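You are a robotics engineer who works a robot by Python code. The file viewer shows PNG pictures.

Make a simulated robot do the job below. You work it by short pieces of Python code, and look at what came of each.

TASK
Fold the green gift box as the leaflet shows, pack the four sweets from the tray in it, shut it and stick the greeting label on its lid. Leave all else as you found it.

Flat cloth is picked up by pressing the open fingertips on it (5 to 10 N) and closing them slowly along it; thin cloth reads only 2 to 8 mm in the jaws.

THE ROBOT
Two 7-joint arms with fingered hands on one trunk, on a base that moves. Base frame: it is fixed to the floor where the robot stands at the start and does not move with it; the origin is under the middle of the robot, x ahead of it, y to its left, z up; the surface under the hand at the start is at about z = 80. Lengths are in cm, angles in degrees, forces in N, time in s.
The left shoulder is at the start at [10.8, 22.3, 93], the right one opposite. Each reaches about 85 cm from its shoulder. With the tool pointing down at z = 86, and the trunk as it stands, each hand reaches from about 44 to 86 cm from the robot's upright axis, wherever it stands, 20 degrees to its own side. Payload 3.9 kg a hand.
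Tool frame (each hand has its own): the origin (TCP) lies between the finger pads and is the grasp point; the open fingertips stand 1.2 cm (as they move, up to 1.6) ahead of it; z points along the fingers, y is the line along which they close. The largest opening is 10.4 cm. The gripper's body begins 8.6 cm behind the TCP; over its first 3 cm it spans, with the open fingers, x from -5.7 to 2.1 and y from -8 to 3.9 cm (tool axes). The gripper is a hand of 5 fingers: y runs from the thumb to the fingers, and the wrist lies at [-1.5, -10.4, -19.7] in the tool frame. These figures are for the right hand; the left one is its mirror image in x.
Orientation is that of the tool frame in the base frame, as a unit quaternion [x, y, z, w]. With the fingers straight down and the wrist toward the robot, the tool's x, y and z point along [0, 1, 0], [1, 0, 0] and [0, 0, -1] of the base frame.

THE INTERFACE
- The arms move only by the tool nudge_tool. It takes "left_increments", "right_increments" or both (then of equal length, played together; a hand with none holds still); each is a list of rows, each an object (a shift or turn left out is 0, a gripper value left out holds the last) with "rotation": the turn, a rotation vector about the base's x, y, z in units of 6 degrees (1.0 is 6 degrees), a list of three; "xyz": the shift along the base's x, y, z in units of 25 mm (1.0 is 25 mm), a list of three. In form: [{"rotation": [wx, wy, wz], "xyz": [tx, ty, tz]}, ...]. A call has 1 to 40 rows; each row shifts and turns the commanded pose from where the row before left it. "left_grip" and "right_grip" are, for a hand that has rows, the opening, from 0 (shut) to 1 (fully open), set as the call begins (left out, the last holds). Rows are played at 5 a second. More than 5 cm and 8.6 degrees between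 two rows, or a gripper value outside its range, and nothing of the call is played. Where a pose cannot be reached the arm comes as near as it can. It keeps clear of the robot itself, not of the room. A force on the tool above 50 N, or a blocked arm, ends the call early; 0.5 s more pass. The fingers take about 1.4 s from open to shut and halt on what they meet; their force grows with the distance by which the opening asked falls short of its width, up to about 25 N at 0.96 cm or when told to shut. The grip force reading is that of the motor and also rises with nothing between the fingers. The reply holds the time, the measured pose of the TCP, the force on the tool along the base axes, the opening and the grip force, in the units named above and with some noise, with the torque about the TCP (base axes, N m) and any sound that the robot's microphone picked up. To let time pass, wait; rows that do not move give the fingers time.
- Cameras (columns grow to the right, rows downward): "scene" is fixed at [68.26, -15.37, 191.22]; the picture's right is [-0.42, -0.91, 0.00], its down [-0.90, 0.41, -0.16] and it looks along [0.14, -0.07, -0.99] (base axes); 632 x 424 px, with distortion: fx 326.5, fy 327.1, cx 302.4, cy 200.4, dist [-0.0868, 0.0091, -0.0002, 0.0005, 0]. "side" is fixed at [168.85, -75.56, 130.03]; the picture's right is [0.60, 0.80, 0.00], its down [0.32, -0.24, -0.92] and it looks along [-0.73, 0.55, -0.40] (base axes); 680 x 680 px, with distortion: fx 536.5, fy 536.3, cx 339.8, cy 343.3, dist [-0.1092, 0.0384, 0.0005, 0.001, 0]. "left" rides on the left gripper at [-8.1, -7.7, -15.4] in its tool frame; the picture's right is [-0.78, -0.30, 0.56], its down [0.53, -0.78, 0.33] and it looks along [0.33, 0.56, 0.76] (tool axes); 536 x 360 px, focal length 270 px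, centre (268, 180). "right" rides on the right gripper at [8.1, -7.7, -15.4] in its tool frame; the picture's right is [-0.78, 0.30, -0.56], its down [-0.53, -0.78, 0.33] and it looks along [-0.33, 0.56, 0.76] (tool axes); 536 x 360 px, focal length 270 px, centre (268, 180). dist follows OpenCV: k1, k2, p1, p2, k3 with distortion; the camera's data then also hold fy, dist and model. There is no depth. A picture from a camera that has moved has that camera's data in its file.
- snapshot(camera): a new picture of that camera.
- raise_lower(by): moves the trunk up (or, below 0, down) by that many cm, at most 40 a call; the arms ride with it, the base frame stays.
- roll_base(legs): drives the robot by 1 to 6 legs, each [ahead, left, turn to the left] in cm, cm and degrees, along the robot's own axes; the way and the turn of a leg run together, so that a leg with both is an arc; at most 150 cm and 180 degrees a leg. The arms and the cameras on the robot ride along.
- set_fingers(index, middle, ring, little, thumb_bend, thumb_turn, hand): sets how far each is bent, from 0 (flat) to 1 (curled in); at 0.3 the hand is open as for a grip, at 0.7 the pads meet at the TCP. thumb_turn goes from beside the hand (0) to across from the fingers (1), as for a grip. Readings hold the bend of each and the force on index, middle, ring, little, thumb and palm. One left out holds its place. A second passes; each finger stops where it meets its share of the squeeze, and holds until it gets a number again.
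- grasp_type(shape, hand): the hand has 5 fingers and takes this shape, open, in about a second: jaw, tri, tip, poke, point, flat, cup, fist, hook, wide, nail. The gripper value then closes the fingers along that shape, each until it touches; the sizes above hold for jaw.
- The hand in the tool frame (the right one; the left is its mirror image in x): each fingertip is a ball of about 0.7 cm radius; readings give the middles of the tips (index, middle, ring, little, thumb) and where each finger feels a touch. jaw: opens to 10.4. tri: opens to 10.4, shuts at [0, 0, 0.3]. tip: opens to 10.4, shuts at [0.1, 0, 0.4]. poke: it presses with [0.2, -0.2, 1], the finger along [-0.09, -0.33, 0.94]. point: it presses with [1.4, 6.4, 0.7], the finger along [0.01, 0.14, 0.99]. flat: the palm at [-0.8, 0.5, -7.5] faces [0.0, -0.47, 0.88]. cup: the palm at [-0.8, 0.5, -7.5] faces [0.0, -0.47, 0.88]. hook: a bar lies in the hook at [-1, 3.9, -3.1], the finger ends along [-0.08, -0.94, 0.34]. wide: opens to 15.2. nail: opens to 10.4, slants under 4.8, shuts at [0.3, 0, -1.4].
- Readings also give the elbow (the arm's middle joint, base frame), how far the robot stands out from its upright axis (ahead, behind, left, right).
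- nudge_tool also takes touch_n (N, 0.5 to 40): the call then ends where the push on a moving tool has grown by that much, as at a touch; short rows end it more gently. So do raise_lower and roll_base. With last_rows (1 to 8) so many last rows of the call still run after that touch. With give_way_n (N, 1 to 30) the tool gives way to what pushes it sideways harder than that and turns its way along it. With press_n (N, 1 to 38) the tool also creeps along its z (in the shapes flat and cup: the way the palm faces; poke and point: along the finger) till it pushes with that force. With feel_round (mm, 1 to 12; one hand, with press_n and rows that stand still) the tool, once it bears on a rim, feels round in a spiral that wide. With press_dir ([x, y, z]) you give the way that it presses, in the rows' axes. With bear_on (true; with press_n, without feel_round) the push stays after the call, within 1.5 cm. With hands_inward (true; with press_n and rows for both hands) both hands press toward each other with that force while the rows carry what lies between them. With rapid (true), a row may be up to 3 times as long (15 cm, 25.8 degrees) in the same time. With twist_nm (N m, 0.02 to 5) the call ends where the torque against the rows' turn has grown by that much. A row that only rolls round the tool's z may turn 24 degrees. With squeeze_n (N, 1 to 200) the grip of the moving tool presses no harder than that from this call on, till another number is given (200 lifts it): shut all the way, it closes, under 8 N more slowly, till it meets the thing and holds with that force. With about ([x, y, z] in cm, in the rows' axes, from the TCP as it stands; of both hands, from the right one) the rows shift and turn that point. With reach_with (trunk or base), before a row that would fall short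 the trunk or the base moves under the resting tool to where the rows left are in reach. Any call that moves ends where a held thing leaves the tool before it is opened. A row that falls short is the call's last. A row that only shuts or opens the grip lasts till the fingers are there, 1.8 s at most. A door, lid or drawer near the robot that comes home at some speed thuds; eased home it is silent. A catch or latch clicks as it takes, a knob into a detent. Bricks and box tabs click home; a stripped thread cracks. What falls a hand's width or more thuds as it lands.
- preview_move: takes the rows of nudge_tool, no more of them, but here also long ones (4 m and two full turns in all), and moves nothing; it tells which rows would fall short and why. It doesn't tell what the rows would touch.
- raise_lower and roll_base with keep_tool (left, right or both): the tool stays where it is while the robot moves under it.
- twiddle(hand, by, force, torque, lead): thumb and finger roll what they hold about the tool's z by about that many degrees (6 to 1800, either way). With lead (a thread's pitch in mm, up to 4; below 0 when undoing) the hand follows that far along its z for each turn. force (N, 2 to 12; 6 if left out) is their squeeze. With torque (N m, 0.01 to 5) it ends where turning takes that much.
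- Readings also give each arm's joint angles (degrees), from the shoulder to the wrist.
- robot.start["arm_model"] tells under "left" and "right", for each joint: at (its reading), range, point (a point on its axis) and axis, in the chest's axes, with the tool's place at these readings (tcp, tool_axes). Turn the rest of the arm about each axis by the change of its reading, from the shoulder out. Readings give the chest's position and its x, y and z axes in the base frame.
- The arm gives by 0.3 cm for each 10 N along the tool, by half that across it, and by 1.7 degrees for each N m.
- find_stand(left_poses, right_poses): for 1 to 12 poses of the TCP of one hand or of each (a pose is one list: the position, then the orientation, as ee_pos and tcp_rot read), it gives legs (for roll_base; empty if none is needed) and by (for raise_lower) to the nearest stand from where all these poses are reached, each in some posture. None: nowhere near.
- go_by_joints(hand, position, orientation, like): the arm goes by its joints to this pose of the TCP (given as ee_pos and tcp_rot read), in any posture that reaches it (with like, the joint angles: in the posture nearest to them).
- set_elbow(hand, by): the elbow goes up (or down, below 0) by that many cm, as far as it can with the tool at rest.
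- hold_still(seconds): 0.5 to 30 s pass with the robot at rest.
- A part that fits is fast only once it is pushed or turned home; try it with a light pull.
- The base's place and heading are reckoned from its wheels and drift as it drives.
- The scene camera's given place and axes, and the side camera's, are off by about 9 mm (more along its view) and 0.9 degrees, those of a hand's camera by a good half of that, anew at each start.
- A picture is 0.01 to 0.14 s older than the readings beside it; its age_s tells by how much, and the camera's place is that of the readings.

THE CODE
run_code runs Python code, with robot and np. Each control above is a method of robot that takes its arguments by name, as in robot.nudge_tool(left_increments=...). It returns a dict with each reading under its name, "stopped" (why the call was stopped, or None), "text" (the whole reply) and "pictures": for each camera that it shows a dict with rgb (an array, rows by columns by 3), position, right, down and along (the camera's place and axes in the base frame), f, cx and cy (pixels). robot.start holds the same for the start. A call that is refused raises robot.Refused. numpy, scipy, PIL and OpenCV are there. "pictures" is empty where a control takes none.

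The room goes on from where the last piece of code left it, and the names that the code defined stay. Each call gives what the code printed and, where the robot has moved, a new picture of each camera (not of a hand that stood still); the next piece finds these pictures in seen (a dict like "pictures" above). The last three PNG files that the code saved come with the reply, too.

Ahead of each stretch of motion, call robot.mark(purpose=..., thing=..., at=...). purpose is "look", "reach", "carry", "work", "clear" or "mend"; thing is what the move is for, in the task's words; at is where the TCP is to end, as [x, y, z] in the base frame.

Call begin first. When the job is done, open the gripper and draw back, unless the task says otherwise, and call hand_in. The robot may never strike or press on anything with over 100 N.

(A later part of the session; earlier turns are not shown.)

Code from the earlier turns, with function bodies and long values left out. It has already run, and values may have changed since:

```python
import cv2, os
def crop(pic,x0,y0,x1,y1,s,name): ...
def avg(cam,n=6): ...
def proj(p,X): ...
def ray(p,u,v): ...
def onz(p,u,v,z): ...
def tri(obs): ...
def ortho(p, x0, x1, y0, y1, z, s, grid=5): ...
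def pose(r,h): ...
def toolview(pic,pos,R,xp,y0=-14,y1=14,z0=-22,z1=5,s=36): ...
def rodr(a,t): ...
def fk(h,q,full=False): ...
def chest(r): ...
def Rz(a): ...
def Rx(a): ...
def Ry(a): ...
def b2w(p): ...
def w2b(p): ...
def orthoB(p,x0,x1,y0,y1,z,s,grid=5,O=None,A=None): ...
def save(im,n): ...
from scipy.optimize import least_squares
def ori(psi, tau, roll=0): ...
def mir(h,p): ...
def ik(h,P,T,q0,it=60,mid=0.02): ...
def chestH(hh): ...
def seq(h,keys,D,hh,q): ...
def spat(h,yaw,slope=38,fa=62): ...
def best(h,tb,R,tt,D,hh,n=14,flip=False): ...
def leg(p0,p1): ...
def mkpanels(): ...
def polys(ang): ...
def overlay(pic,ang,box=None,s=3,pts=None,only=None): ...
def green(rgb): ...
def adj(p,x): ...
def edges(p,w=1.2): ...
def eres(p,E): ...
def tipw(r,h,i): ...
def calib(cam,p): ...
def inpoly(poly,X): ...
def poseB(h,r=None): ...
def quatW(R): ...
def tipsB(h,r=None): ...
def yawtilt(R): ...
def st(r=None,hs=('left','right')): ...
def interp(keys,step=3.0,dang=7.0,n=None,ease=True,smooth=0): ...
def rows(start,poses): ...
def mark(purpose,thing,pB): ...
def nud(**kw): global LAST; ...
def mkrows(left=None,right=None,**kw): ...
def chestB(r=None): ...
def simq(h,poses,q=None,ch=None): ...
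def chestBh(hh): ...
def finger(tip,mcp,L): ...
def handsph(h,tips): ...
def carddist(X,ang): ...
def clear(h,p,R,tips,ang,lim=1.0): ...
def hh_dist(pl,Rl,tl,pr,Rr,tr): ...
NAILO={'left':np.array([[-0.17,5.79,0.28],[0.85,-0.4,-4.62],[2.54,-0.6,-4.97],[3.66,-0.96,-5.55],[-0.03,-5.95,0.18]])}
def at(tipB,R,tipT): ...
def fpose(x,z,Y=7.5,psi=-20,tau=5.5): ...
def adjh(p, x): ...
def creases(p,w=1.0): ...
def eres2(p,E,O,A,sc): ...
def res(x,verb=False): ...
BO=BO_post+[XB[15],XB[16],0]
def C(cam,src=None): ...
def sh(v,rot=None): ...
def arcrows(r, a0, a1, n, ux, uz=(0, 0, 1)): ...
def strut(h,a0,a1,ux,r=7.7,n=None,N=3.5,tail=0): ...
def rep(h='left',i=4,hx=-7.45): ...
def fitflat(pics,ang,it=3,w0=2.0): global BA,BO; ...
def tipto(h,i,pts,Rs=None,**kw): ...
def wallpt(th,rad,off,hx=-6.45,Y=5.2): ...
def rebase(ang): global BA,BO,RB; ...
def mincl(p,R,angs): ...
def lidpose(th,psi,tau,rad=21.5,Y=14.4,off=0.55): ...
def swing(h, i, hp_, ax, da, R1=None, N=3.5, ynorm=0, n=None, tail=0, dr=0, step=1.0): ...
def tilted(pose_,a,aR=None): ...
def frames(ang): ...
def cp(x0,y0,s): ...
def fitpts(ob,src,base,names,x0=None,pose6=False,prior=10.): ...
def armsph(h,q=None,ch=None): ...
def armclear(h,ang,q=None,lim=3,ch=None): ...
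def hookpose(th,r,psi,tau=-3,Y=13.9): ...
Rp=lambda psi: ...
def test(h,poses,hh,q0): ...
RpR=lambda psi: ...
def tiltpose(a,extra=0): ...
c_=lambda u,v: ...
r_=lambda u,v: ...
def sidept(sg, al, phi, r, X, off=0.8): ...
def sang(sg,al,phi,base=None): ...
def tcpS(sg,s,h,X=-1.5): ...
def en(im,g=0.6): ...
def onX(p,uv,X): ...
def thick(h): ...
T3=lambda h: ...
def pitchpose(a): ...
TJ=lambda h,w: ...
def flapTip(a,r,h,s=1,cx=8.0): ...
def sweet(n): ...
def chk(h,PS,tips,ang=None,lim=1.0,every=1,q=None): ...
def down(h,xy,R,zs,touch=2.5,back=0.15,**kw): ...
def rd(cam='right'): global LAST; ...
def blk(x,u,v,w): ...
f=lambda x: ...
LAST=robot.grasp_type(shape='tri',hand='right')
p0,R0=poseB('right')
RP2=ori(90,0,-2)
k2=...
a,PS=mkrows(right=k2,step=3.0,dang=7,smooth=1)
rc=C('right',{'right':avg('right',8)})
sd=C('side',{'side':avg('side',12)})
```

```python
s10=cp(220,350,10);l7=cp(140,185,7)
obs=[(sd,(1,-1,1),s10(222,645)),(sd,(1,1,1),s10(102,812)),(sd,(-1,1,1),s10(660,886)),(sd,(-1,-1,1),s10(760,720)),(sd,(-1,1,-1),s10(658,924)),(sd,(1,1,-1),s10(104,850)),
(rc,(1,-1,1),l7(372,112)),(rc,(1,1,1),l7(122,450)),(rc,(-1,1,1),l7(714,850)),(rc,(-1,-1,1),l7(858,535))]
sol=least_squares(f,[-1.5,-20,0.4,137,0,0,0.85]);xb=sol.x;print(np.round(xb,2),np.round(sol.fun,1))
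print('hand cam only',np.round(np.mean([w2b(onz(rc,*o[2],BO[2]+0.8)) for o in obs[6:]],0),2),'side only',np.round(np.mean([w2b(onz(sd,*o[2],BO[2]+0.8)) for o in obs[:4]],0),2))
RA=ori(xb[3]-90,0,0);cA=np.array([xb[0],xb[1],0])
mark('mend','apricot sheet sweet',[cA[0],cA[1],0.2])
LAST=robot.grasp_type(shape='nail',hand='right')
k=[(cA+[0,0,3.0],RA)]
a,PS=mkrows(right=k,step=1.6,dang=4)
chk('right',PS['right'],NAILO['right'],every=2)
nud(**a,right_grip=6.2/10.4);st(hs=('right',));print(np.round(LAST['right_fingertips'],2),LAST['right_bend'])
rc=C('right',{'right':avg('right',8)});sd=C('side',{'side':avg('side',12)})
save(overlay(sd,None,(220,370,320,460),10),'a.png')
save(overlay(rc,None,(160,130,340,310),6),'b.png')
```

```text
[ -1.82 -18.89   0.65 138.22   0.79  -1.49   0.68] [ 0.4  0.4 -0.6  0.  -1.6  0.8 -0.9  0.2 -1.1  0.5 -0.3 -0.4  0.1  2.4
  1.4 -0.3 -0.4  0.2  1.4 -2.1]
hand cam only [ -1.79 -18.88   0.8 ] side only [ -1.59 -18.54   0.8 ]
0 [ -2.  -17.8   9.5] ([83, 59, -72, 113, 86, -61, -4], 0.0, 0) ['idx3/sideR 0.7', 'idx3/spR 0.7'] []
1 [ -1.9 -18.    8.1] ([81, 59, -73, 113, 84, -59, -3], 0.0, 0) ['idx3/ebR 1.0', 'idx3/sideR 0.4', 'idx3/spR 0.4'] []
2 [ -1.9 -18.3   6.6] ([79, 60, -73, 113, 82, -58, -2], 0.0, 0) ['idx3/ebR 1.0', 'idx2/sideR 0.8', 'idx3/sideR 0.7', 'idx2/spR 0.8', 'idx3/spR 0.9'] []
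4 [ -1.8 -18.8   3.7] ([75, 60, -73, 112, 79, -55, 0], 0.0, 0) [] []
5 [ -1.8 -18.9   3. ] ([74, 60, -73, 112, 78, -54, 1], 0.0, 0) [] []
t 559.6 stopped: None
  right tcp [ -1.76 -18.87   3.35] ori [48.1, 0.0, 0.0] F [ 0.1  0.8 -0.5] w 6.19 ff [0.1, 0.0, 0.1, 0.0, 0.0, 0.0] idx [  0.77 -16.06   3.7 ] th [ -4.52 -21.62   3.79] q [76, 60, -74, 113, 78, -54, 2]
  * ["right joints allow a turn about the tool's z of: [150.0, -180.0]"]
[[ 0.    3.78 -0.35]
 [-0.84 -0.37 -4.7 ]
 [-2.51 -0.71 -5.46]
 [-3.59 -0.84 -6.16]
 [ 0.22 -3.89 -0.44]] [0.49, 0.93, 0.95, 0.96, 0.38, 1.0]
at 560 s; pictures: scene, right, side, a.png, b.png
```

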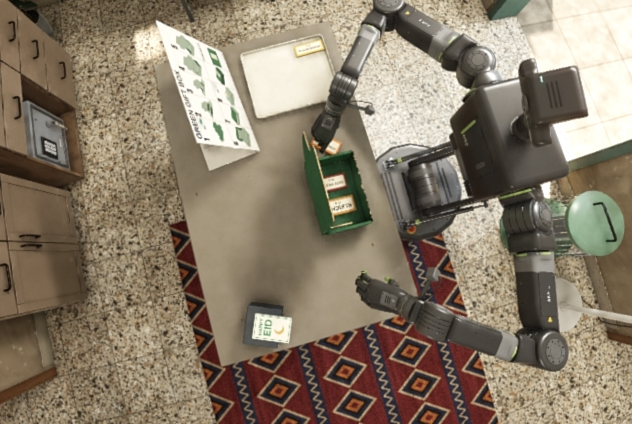

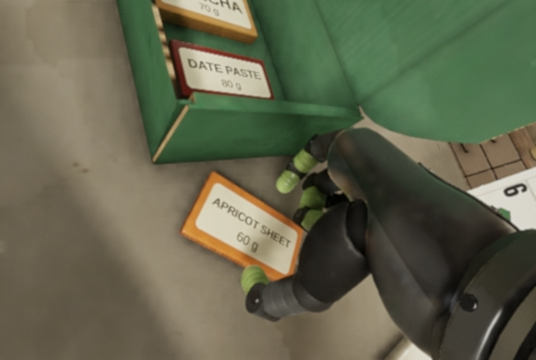

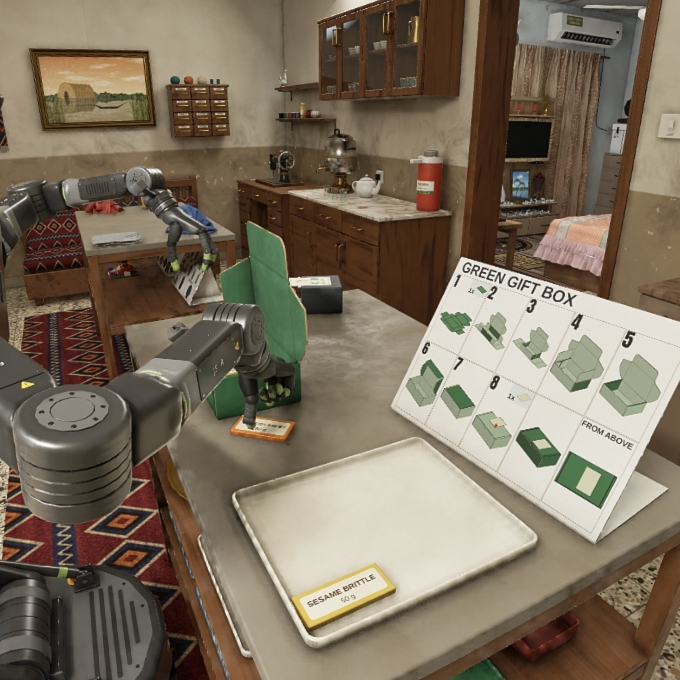

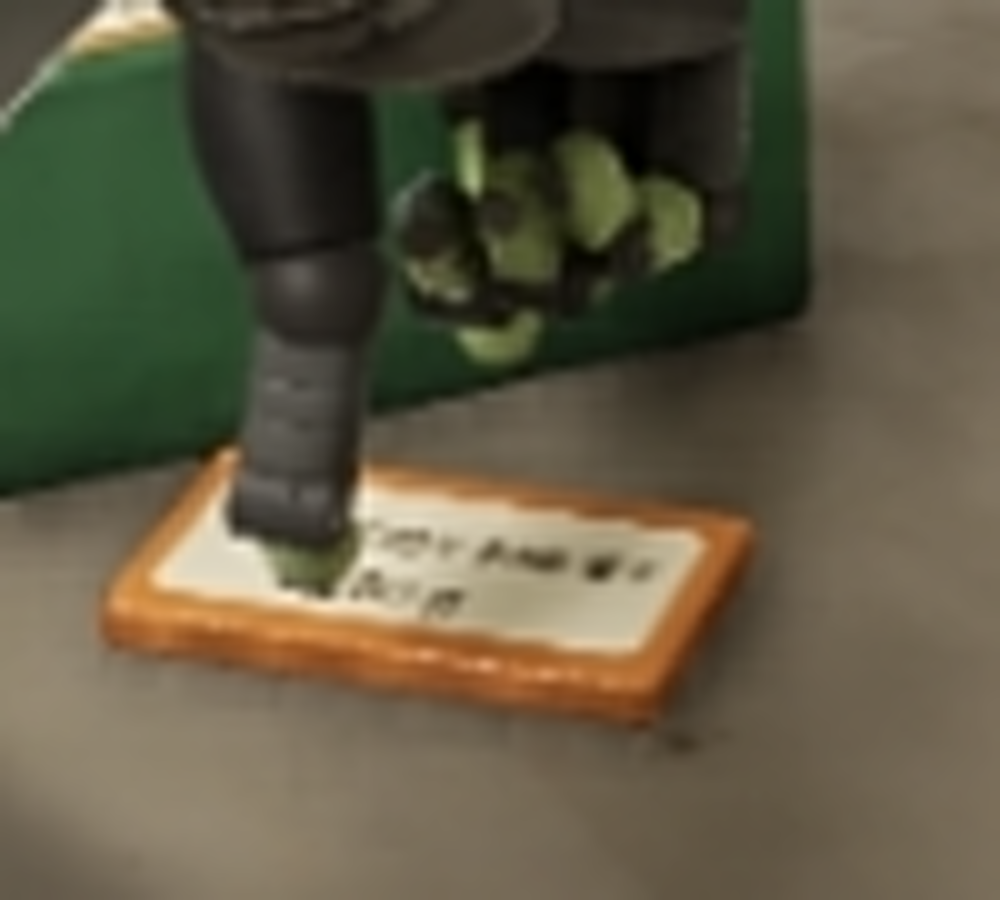

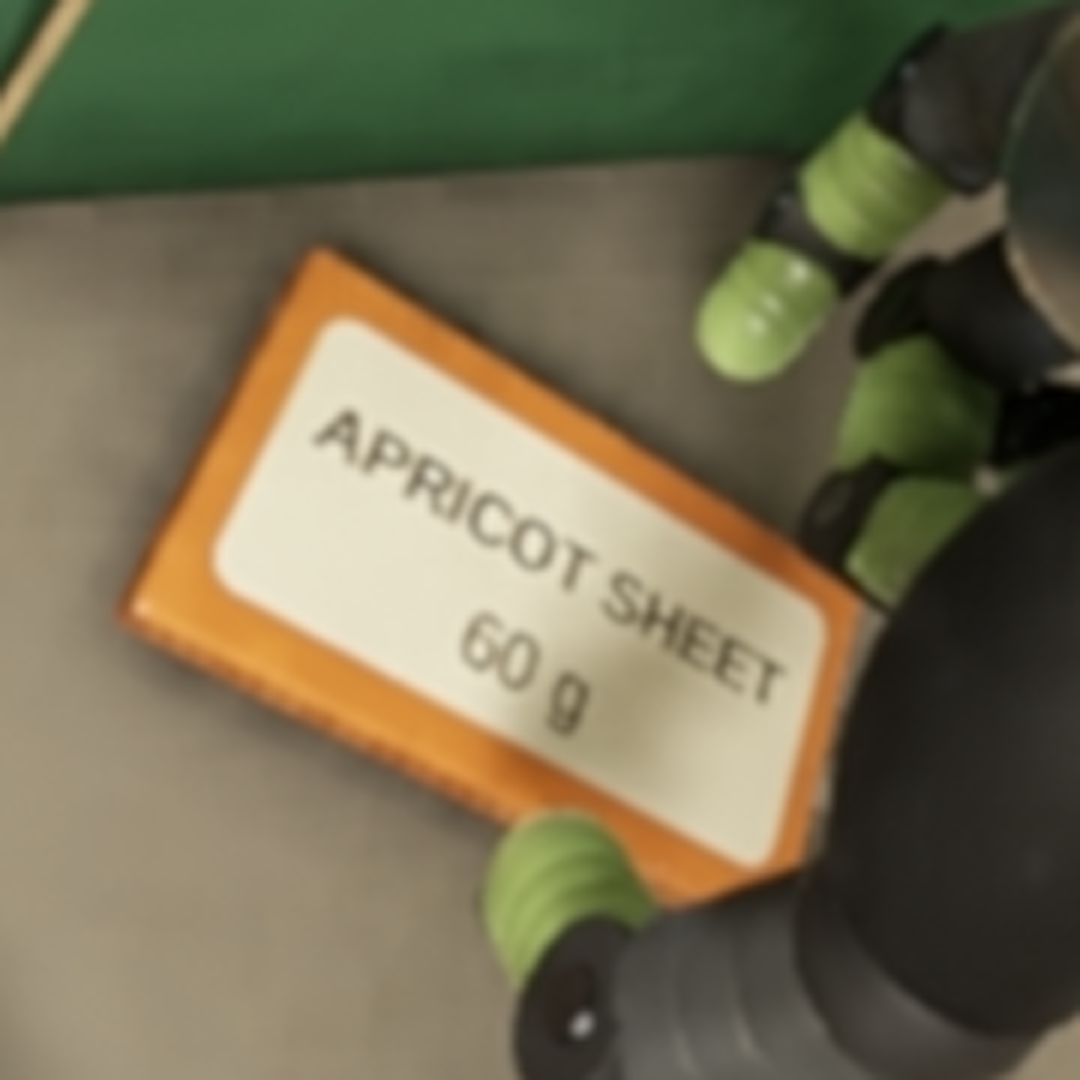

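```python
down('right',[cA[0],cA[1]],RA,[1.9,1.0,0.6,0.4,0.2,0.0,-0.2],touch=2.5,back=0.0);st(hs=('right',));print(np.round(tipsB('right')[[0,4]],2))
nud(right_increments=[{},{'xyz':[0,0,-0.15/2.5]},{'xyz':[0,0,-0.15/2.5]},{},{},{}],right_grip=5.5/10.4,press_n=3);st(hs=('right',));print(np.round(tipsB('right')[[0,4]],2),np.round(LAST['right_fingertips'],2)[[0,4]])
rc=C('right',{'right':avg('right',8)});sd=C('side',{'side':avg('side',12)})
save(overlay(sd,None,(220,370,320,460),10),'a.png')
save(overlay(rc,None,(160,130,340,310),6),'b.png')
```

```text
t 562.1 stopped: None
  right tcp [ -1.88 -19.01   0.55] ori [48.1, -0.1, -0.1] F [0.4 0.3 1.7] w 6.19 ff [0.1, 0.0, 0.0, 0.1, 1.3, 0.0] idx [  0.64 -16.2    0.89] th [ -4.52 -21.88   1.06] q [73, 60, -75, 112, 75, -51, 2]
  * ['left_mean force: [-0.3, -0.07, -0.26]', 'right_mean force: [-0.3, -0.05, 0.56]', 'right_touch: [-, -, -, -, [-0.27, -3.91, 0.47]]', "right joints allow a turn about the tool's z of: [150.0, -180.0]", 'a touch in row 6; it went on from row 8']
[[  0.64 -16.2    0.89]
 [ -4.52 -21.88   1.06]]
t 564.9 stopped: None
  right tcp [ -1.94 -18.83   0.03] ori [48.0, 0.1, -0.1] F [ 0.2 -0.4  6.4] w 5.57 ff [6.5, 0.1, 0.0, 0.0, 5.0, 0.1] idx [  0.17 -16.45   0.8 ] th [ -4.2  -21.31   0.97] q [72, 60, -76, 112, 74, -50, 2]
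  * ['left_mean force: [0.11, 0.11, 0.13]', 'right_mean force: [-0.42, -0.15, 2.02]', 'right_touch: [[0.19, 2.86, -0.34], -, -, -, [-0.11, -2.85, -0.45]]', "right joints allow a turn about the tool's z of: [150.0, -180.0]"]
[[  0.17 -16.45   0.8 ]
 [ -4.2  -21.31   0.97]] [[ 0.02  3.18 -0.77]
 [ 0.02 -3.36 -0.94]]
at 565 s; pictures: scene, right, side, a.png, b.png
```

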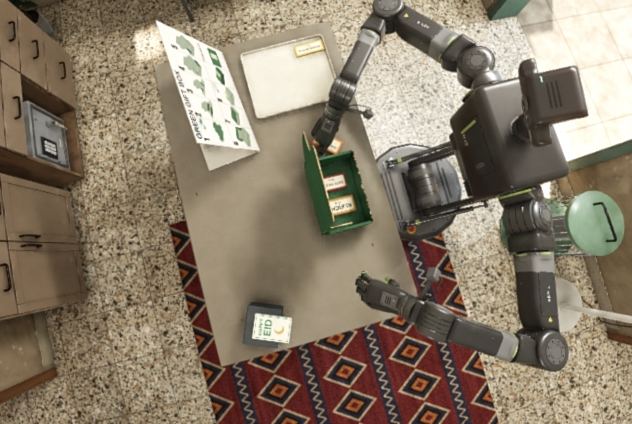

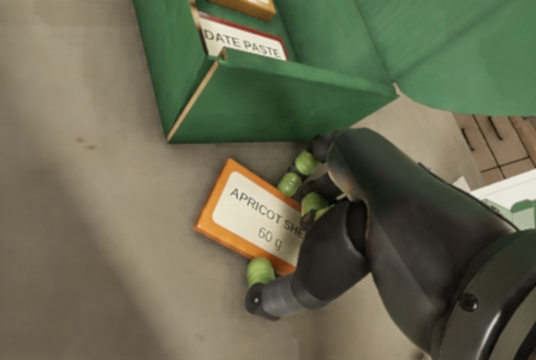

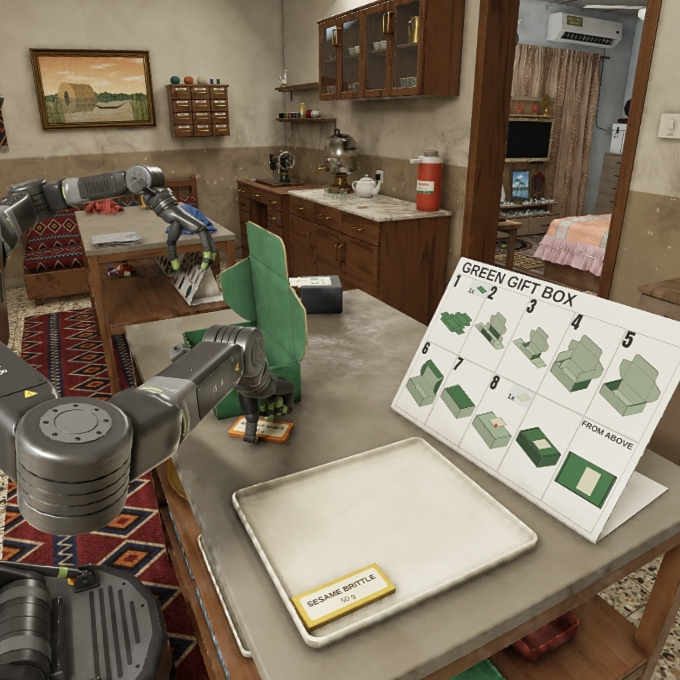

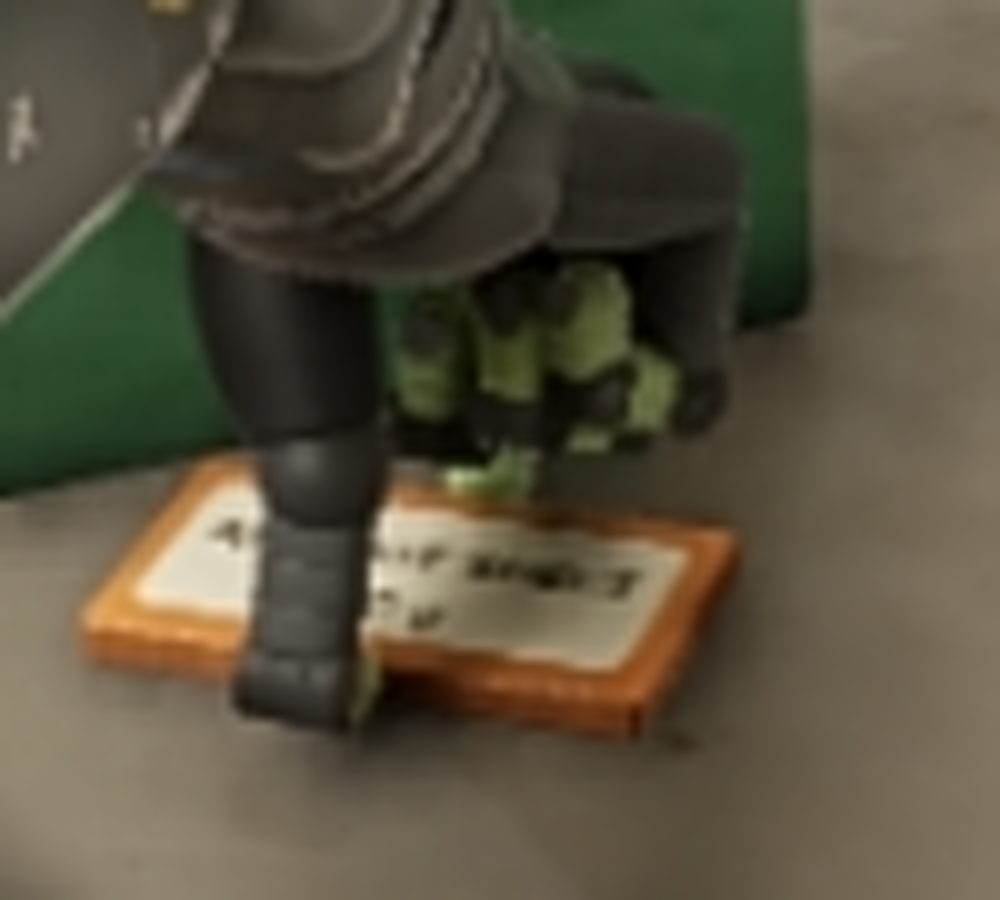

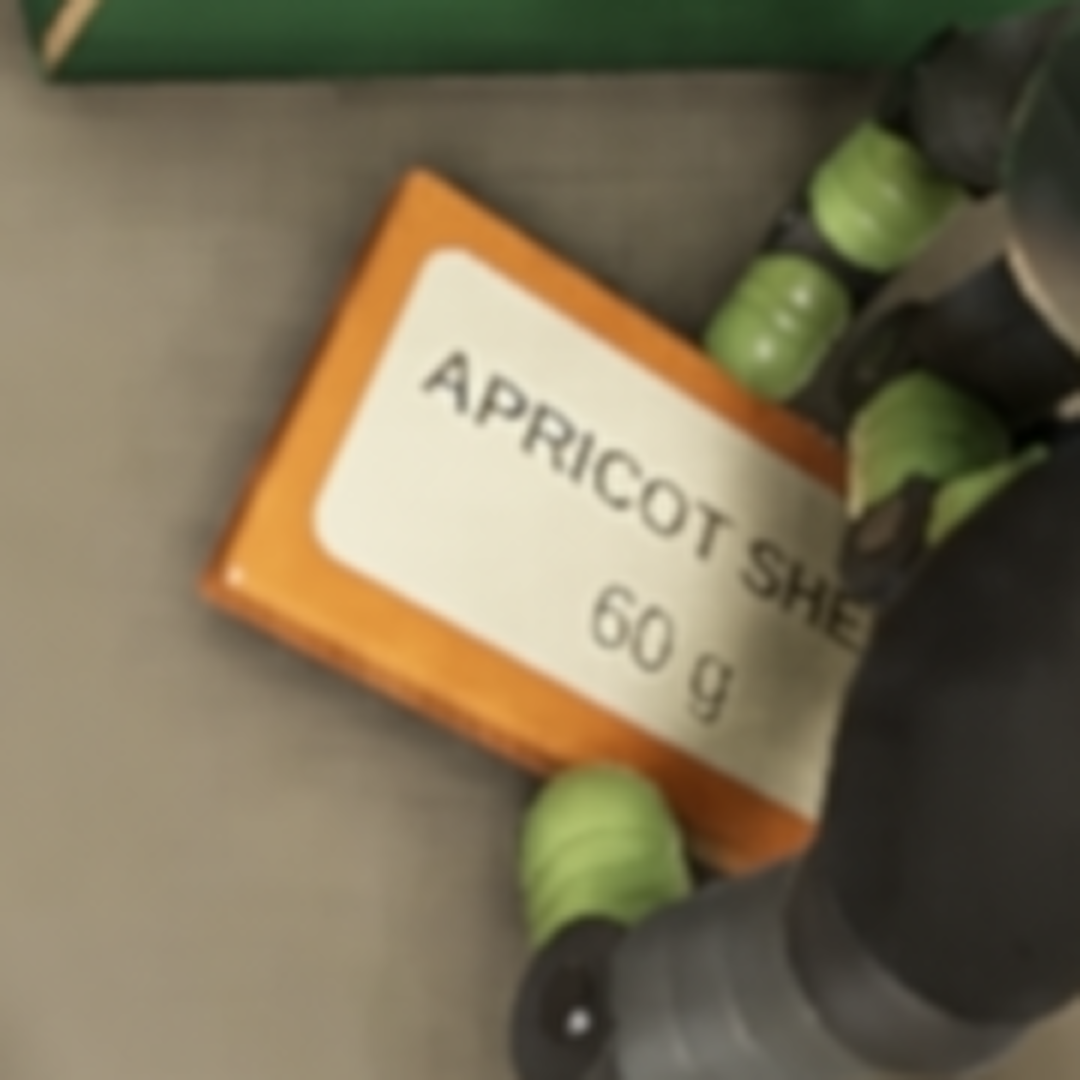

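```python
p0,R0=poseB('right');RA=ori(xb[3]-90,0.8,4)
nud(right_increments=rows((p0,R0),[(p0+[0,0,0.6],R0),(p0+[-0.3,-0.4,1.8],R0),(p0+[-0.5,-0.8,2.8],RA)]),right_grip=6.4/10.4)
LAST=robot.grasp_type(shape='jaw',hand='right');st(hs=('right',))
rc=C('right',{'right':avg('right',8)});sd=C('side',{'side':avg('side',12)})
cs=[b2w(blk(np.r_[xb[:2],0.42,xb[3],0,0,0.83],u,v,1)) for u in(1,-1) for v in(1,-1)]
save(overlay(sd,None,(220,370,320,460),10,pts=cs),'a.png')
save(overlay(rc,None,(160,130,340,310),6,pts=cs),'b.png')
```

```text
t 567.1 stopped: None
  right tcp [ -2.38 -19.87   2.56] ori [48.1, 0.7, 3.9] F [-0.4  0.5 -0.4] w 9.27 ff [0.1, 0.0, 0.0, 0.1, 0.2, 0.1] idx [  1.04 -15.19   2.35] th [ -6.17 -24.23   2.24] q [74, 62, -73, 112, 84, -52, -2]
at 579 s; pictures: scene, right, side, a.png, b.png
```

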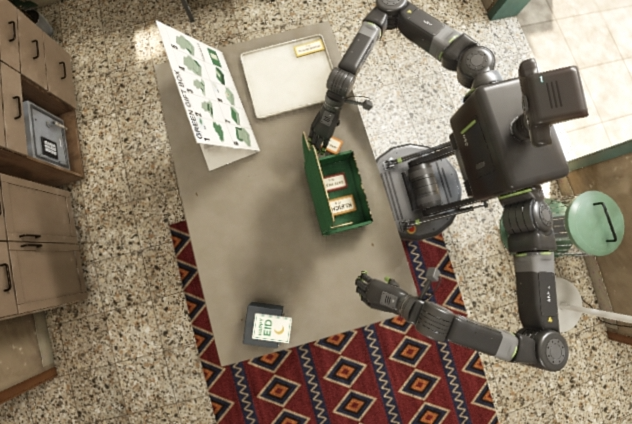

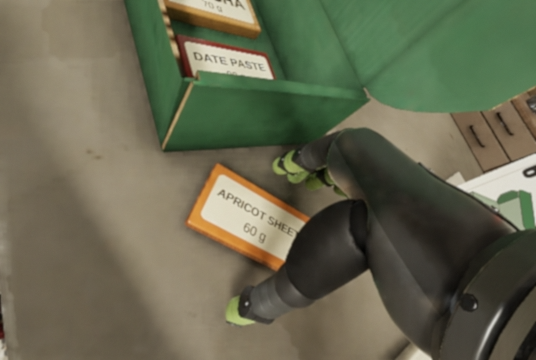

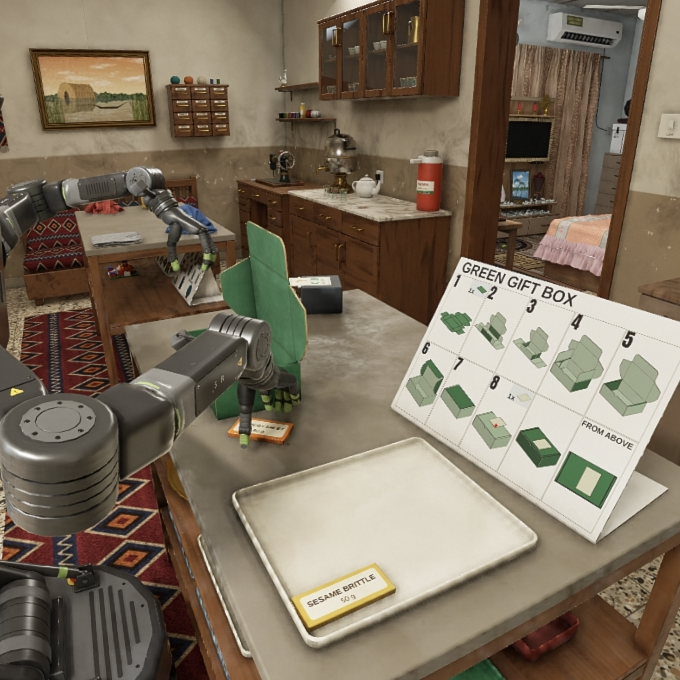

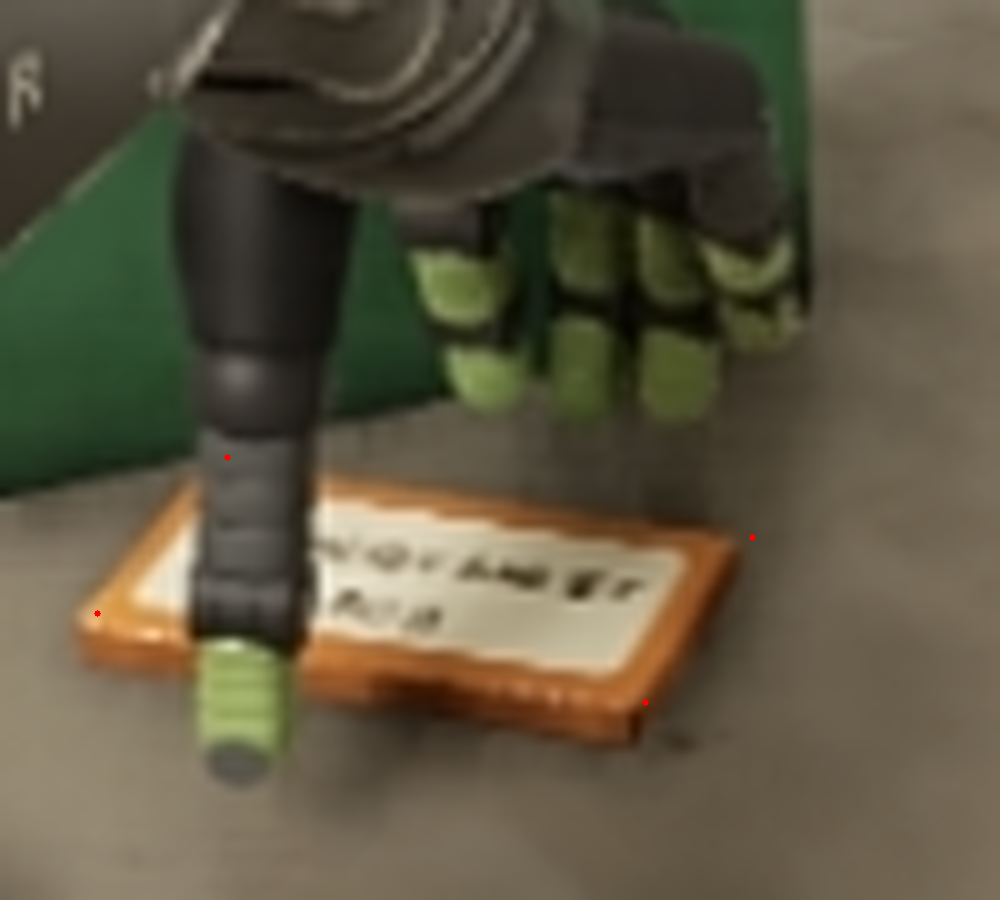

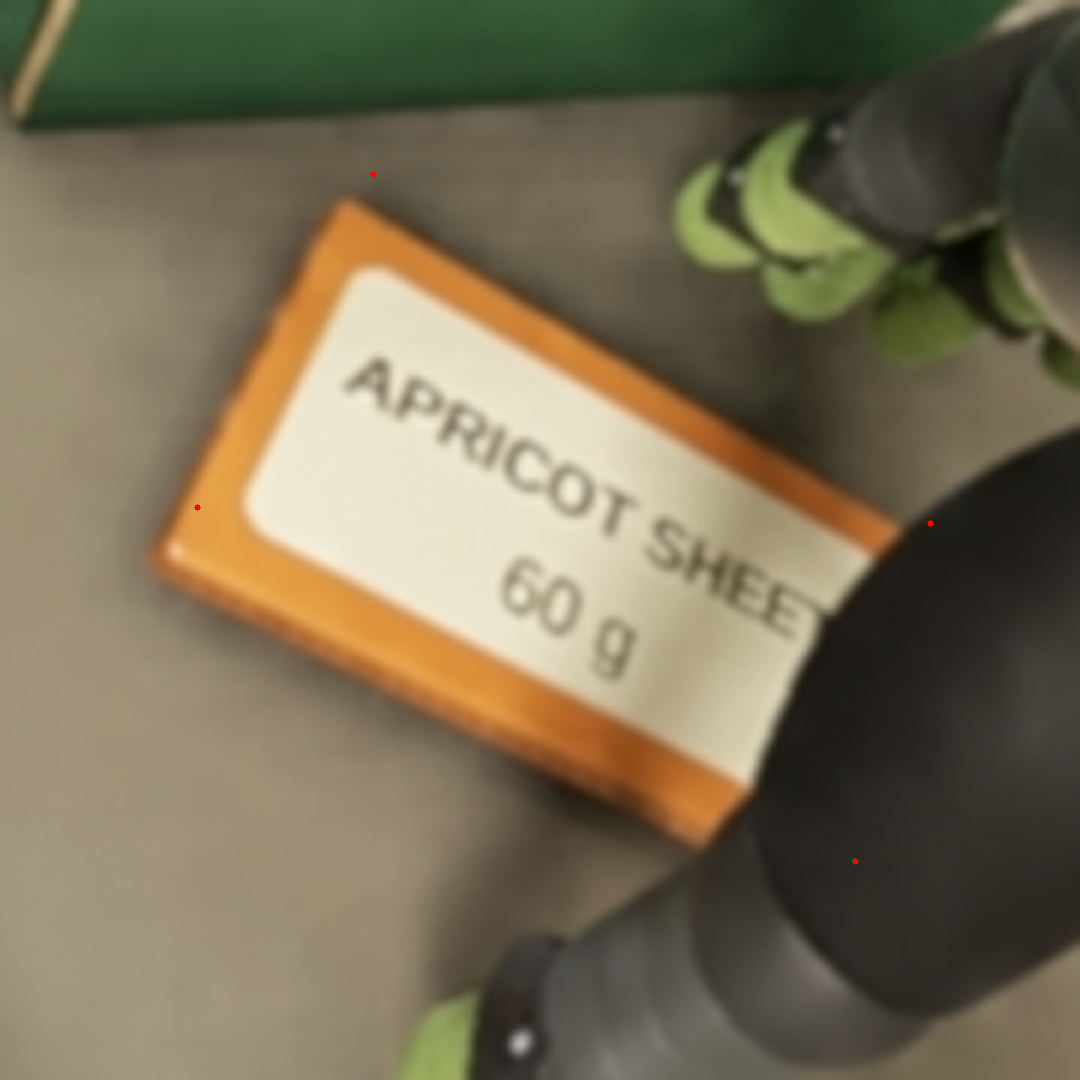

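```python
l6=cp(160,130,6);s10=cp(220,370,10)
c1=w2b(onz(rc,*l6(345,192),BO[2]+0.83));c2=w2b(onz(rc,*l6(160,556),BO[2]+0.83));c3=w2b(onz(rc,*l6(705,830),BO[2]+0.83))
d=c3-c2;d/=np.linalg.norm(d);cA=(c1+c2)/2+d*9.75/2;aA=np.degrees(np.arctan2(-d[1],-d[0]));print(np.round(cA,2),aA,np.linalg.norm(c1-c2))
cs_=[w2b(onz(sd,*s10(*uv),BO[2]+0.83)) for uv in [(76,622),(638,708),(742,540)]];print(np.round((cs_[0]+cs_[2])/2,2),np.degrees(np.arctan2(*(cs_[0]-cs_[1])[[1,0]])))
RA=ori(138.3-90,0.8,3.5);tA=cA+RA@[0.15,0,0]
p0,R0=poseB('right')
nud(right_increments=rows((p0,R0),[(np.array([tA[0],tA[1],z]),RA) for z in (2.5,2.4,2.3,1.7,1.3)]),right_grip=6.3/10.4);st(hs=('right',))
nud(right_increments=[{}]*4,press_n=9);st(hs=('right',));print(np.round(tipsB('right'),2))
```

```text
[ -2.28 -19.16   0.83] 139.19106237697116 5.479066131234912
[ -2.11 -18.95   0.83] 139.11214243757445
t 582.0 stopped: None
  right tcp [ -2.53 -18.88   1.44] ori [48.6, 0.6, 3.9] F [0.4 0.4 0.7] w 6.4 ff [0.0, 0.0, 0.1, 0.1, 0.0, 0.1] idx [ -0.37 -15.49   1.05] th [ -5.12 -21.84   1.16] q [72, 61, -74, 111, 82, -51, -2]
  * ["right joints allow a turn about the tool's z of: [160.0, -170.0]"]
t 583.1 stopped: None
  right tcp [ -2.51 -18.88   1.1 ] ori [48.6, 1.0, 3.7] F [-0.6  0.7  7.6] w 6.41 ff [0.0, 4.0, 0.0, 0.1, 4.0, 0.0] idx [ -0.35 -15.5    0.74] th [ -5.17 -21.87   0.76] q [72, 61, -74, 111, 81, -51, -2]
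  * ['left_mean force: [-0.09, 0.08, -0.17]', 'right_mean force: [0.07, -0.05, 3.45]', 'right_touch: [-, [-1.56, 3.84, 1.19], -, -, [-0.51, -4.24, 1.05]]', "right joints allow a turn about the tool's z of: [160.0, -170.0]"]
[[ -0.35 -15.5    0.74]
 [  0.87 -16.59   0.74]
 [  2.13 -17.7    0.97]
 [  3.35 -18.64   2.16]
 [ -5.17 -21.87   0.76]]
at 583 s; pictures: scene, right, left, side
```

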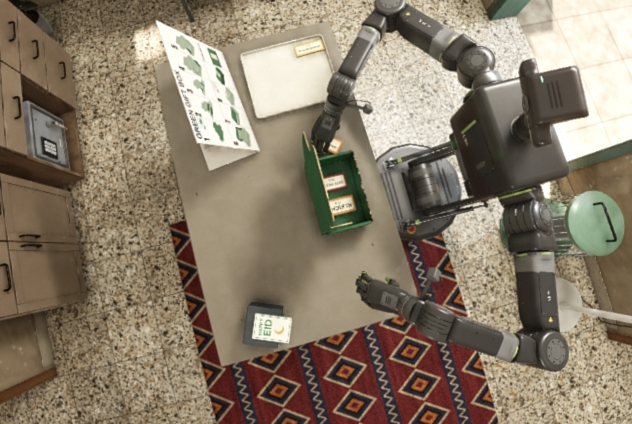

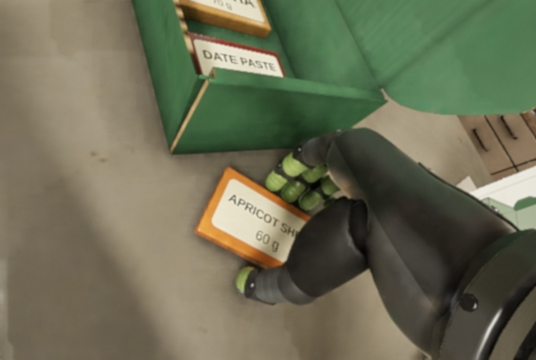

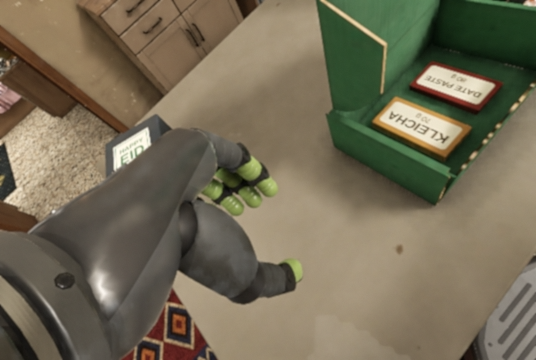

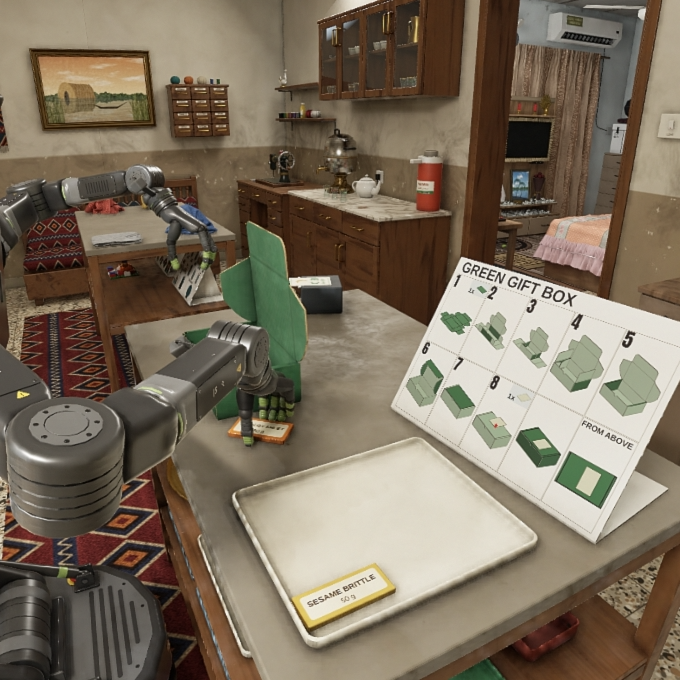

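```python
nud(right_increments=[{}],right_grip=0,squeeze_n=5,press_n=5);st(hs=('right',));print(np.round(tipsB('right'),2),np.round(LAST['right_fingertips'],2))
G0=avg('right',3)
def creep(A_,B_,box=(222,182,292,262)):
    x0,y0,x1,y1=box;g=lambda p:cv2.cvtColor(p['rgb'],cv2.COLOR_RGB2GRAY).astype(np.float32)
    m=np.zeros(A_['rgb'].shape[:2],np.uint8);a=A_['rgb'].astype(int);m[y0:y1,x0:x1]=1
    m&=cv2.dilate((a.min(2)>170).astype(np.uint8),np.ones((7,7),np.uint8))
    W=np.eye(2,3,dtype=np.float32);cc,W=cv2.findTransformECC(g(B_),g(A_),W,cv2.MOTION_AFFINE,(3,80,1e-5),m,3)
    Wi=cv2.invertAffineTransform(W);return round(cc,3),[np.round(Wi@[u,v,1]-[u,v],2).tolist() for u,v in[(230,185),(215,220),(270,240),(290,222)]]
save(overlay(G0,None,(160,130,340,310),6),'a.png')
```

```text
t 583.9 stopped: None
  right tcp [ -2.51 -18.88   1.09] ori [48.6, 0.8, 3.8] F [ 0.9 -0.2  5.7] w 5.42 ff [0.3, 2.9, 0.4, 0.1, 3.9, 0.1] idx [ -0.84 -16.06   0.72] th [ -4.91 -21.64   0.76] q [72, 61, -74, 111, 81, -51, -2]
  * ['right_touch: [[0.53, 2.46, 0.38], [-1.49, 3.24, 1.2], [-2.7, 2.54, 0.22], -, [-0.26, -3.78, 0.9]]', "right joints allow a turn about the tool's z of: [160.0, -170.0]"]
[[ -0.84 -16.06   0.72]
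 [  0.48 -17.17   0.66]
 [  1.51 -18.39   0.97]
 [  2.92 -19.08   2.05]
 [ -4.91 -21.64   0.76]] [[ 0.59  3.21  0.46]
 [-1.13  3.26  0.4 ]
 [-2.69  3.03 -0.02]
 [-4.13  3.46 -1.19]
 [-0.04 -3.66  0.28]]
at 584 s; pictures: scene, right, side, a.png
```

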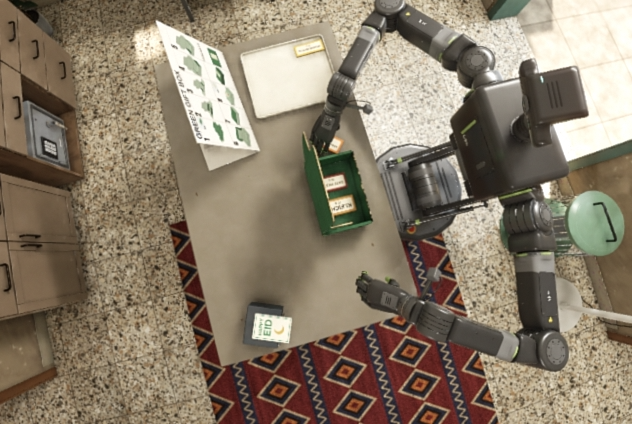

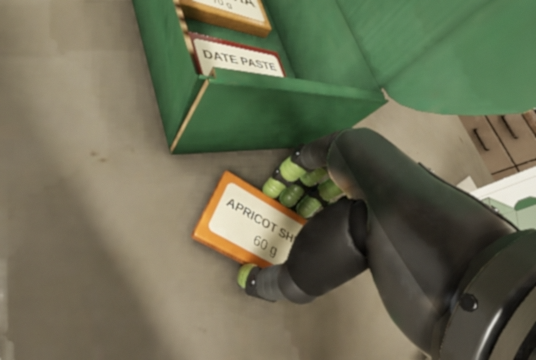

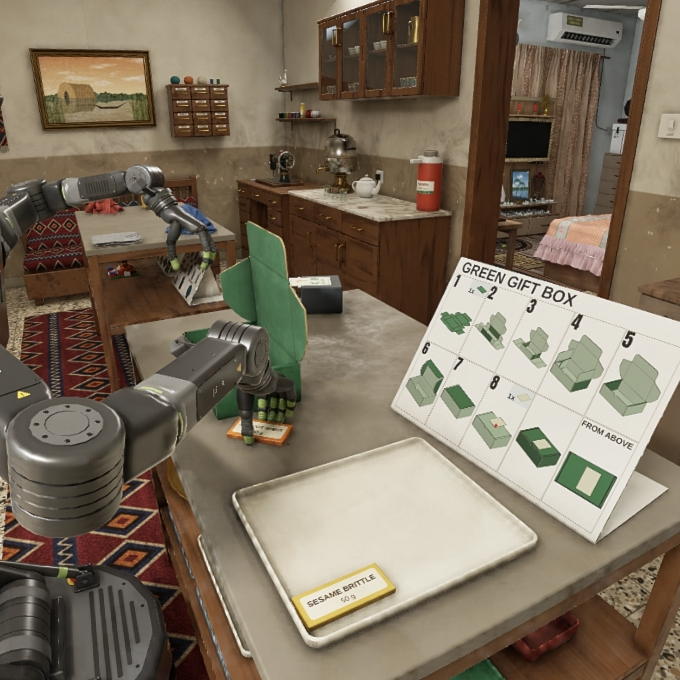

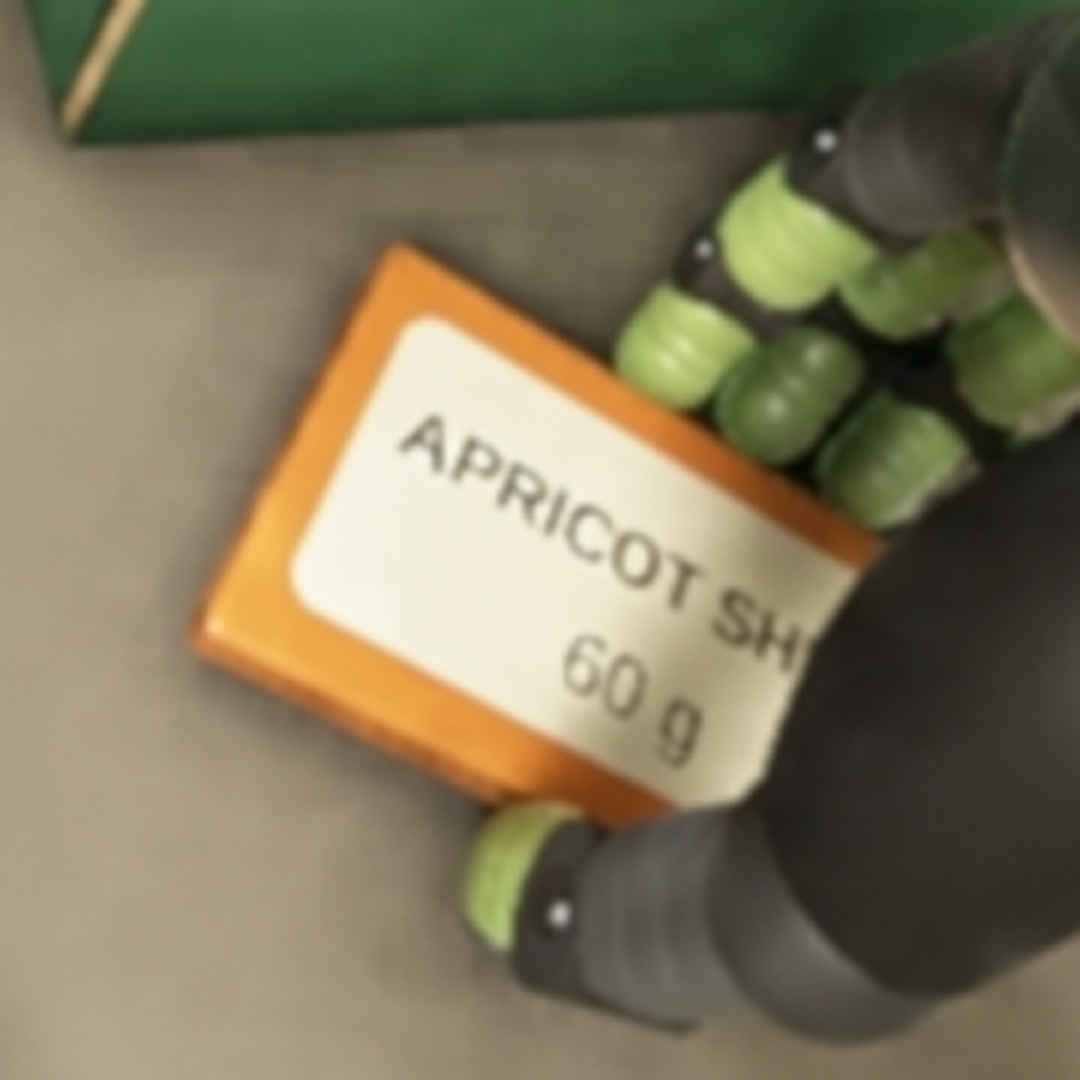

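```python
nud(right_increments=[{}]*4,right_grip=0,squeeze_n=8,press_n=2.5);st(hs=('right',));print(np.round(tipsB('right')[:,2],2))
G0=robot.snapshot(camera='right')['pictures']['right']
nud(right_increments=[{'xyz':[0,0,z/2.5]} for z in (0.15,0.2,0.3,0.4)]);st(hs=('right',))
G1=LAST['pictures'].get('right') or robot.snapshot(camera='right')['pictures']['right']
print(creep(G0,G1))
LAST=robot.hold_still(seconds=1.5);st(hs=('right',))
G2=robot.snapshot(camera='right')['pictures']['right'];print(creep(G1,G2))
```

```text
t 585.0 stopped: None
  right tcp [ -2.51 -18.86   1.1 ] ori [48.6, 0.7, 3.8] F [-0.7  0.4  2.4] w 4.9 ff [4.1, 3.8, 1.1, 0.0, 9.3, 0.1] idx [ -1.03 -16.18   0.81] th [ -4.78 -21.42   0.77] q [72, 61, -73, 111, 82, -51, -2]
  * ['left_mean force: [-0.03, 0.08, 0.05]', 'right_mean force: [-0.33, 0.63, 3.55]', 'right_touch: [[0.64, 2.55, 0.44], [-1.27, 2.59, 0.64], [-2.8, 2.49, 0.24], -, [-0.15, -3.09, 0.53]]', "right joints allow a turn about the tool's z of: [160.0, -170.0]"]
[0.81 0.61 0.81 2.01 0.77]
t 586.2 stopped: None
  right tcp [ -2.43 -18.85   1.65] ori [48.6, 0.6, 3.9] F [ 0.5 -0.3  0.2] w 4.9 ff [4.1, 2.6, 0.9, 0.0, 7.5, 0.1] idx [ -0.95 -16.17   1.36] th [ -4.88 -21.51   1.33] q [72, 61, -73, 112, 82, -52, -1]
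  * ['right_touch: [[0.55, 2.54, 0.35], [-1.1, 2.46, 0.26], [-2.8, 2.36, 0.1], -, [-0.03, -3.0, 0.3]]', "right joints allow a turn about the tool's z of: [160.0, -170.0]"]
(0.982, [[0.15, 0.34], [0.03, -0.32], [-0.43, 0.4], [-0.44, 0.95]])
t 587.7 stopped: None
  right tcp [ -2.41 -18.85   1.66] ori [48.6, 0.6, 3.9] F [-0.2  0.7 -0.9] w 4.86 ff [3.9, 2.6, 1.2, 0.1, 8.0, 0.1] idx [ -0.93 -16.16   1.37] th [ -4.86 -21.51   1.34] q [72, 61, -73, 112, 82, -52, -1]
  * ['left_mean force: [-0.06, 0.12, -0.06]', 'right_mean force: [-0.02, 0.04, -0.75]', 'right_touch: [[0.62, 2.55, 0.31], [-1.1, 2.56, 0.28], [-2.78, 2.45, 0.22], -, [-0.03, -2.99, 0.27]]']
(0.98, [[-0.21, 1.0], [0.32, 0.74], [0.02, -0.45], [-0.36, -0.52]])
at 588 s; pictures: scene, right, left, side
```

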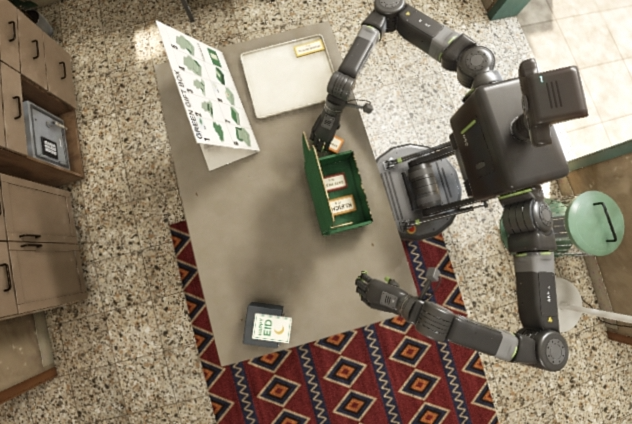

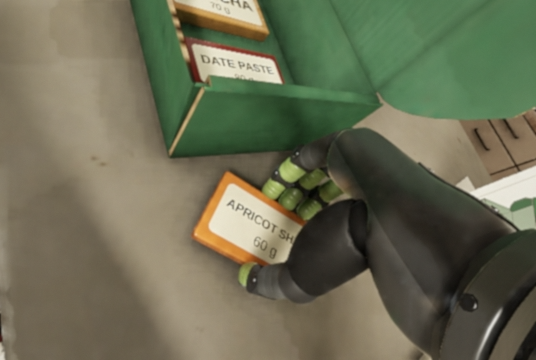

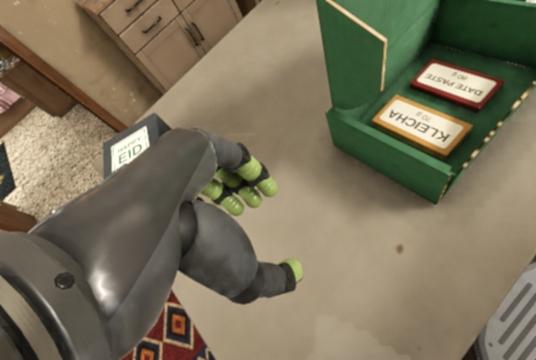

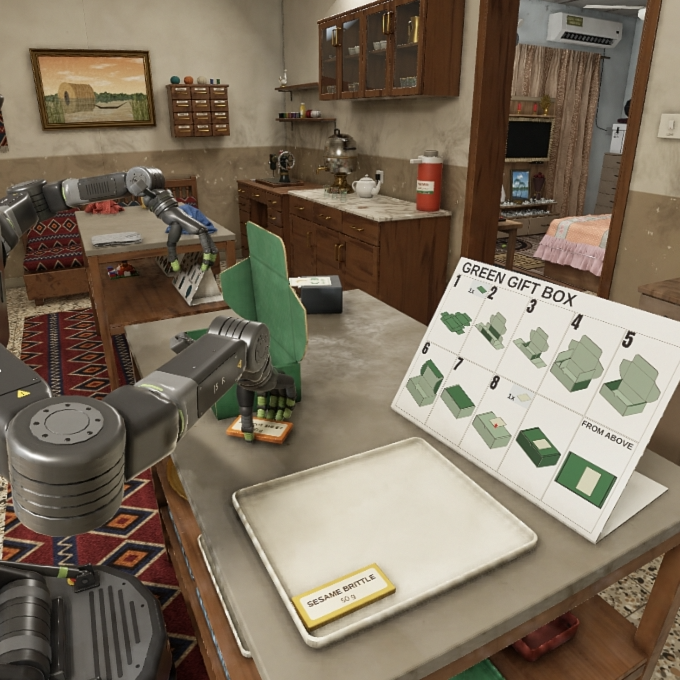

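```python
mark('carry','apricot sheet sweet',[0.3,-4.2,2.6])
def held():
    T=LAST.get('right_touch') or [None]*5
    return [None if t is None else t[2] for t in T]
def sink(A_,B_):
    c=creep(A_,B_);return round(-np.mean([p[0] for p in c[1]])/7.9,3),c
nud(right_increments=[{'xyz':[0,0,z/2.5]} for z in (0.4,0.7,0.8,0.8,0.5)]);st(hs=('right',))
G3=robot.snapshot(camera='right')['pictures']['right'];print(held(),sink(G2,G3))
```

```text
t 589.1 stopped: None
  right tcp [ -2.49 -18.88   4.9 ] ori [48.6, 0.8, 4.0] F [-0.5 -0.4 -1.9] w 4.86 ff [3.9, 2.7, 1.3, 0.0, 7.8, 0.0] idx [ -1.   -16.2    4.61] th [ -4.93 -21.54   4.57] q [75, 62, -71, 112, 85, -56, -1]
  * ['right_touch: [[0.6, 2.52, 0.43], [-1.01, 2.56, 0.26], [-2.77, 2.41, 0.18], -, [-0.13, -3.0, 0.33]]', "right joints allow a turn about the tool's z of: [160.0, -170.0]"]
[0.43, 0.26, 0.18, None, 0.33] (np.float64(-0.001), (0.998, [[0.05, 0.01], [0.07, 0.01], [-0.02, -0.04], [-0.06, -0.05]]))
at 589 s; pictures: scene, right, side
```

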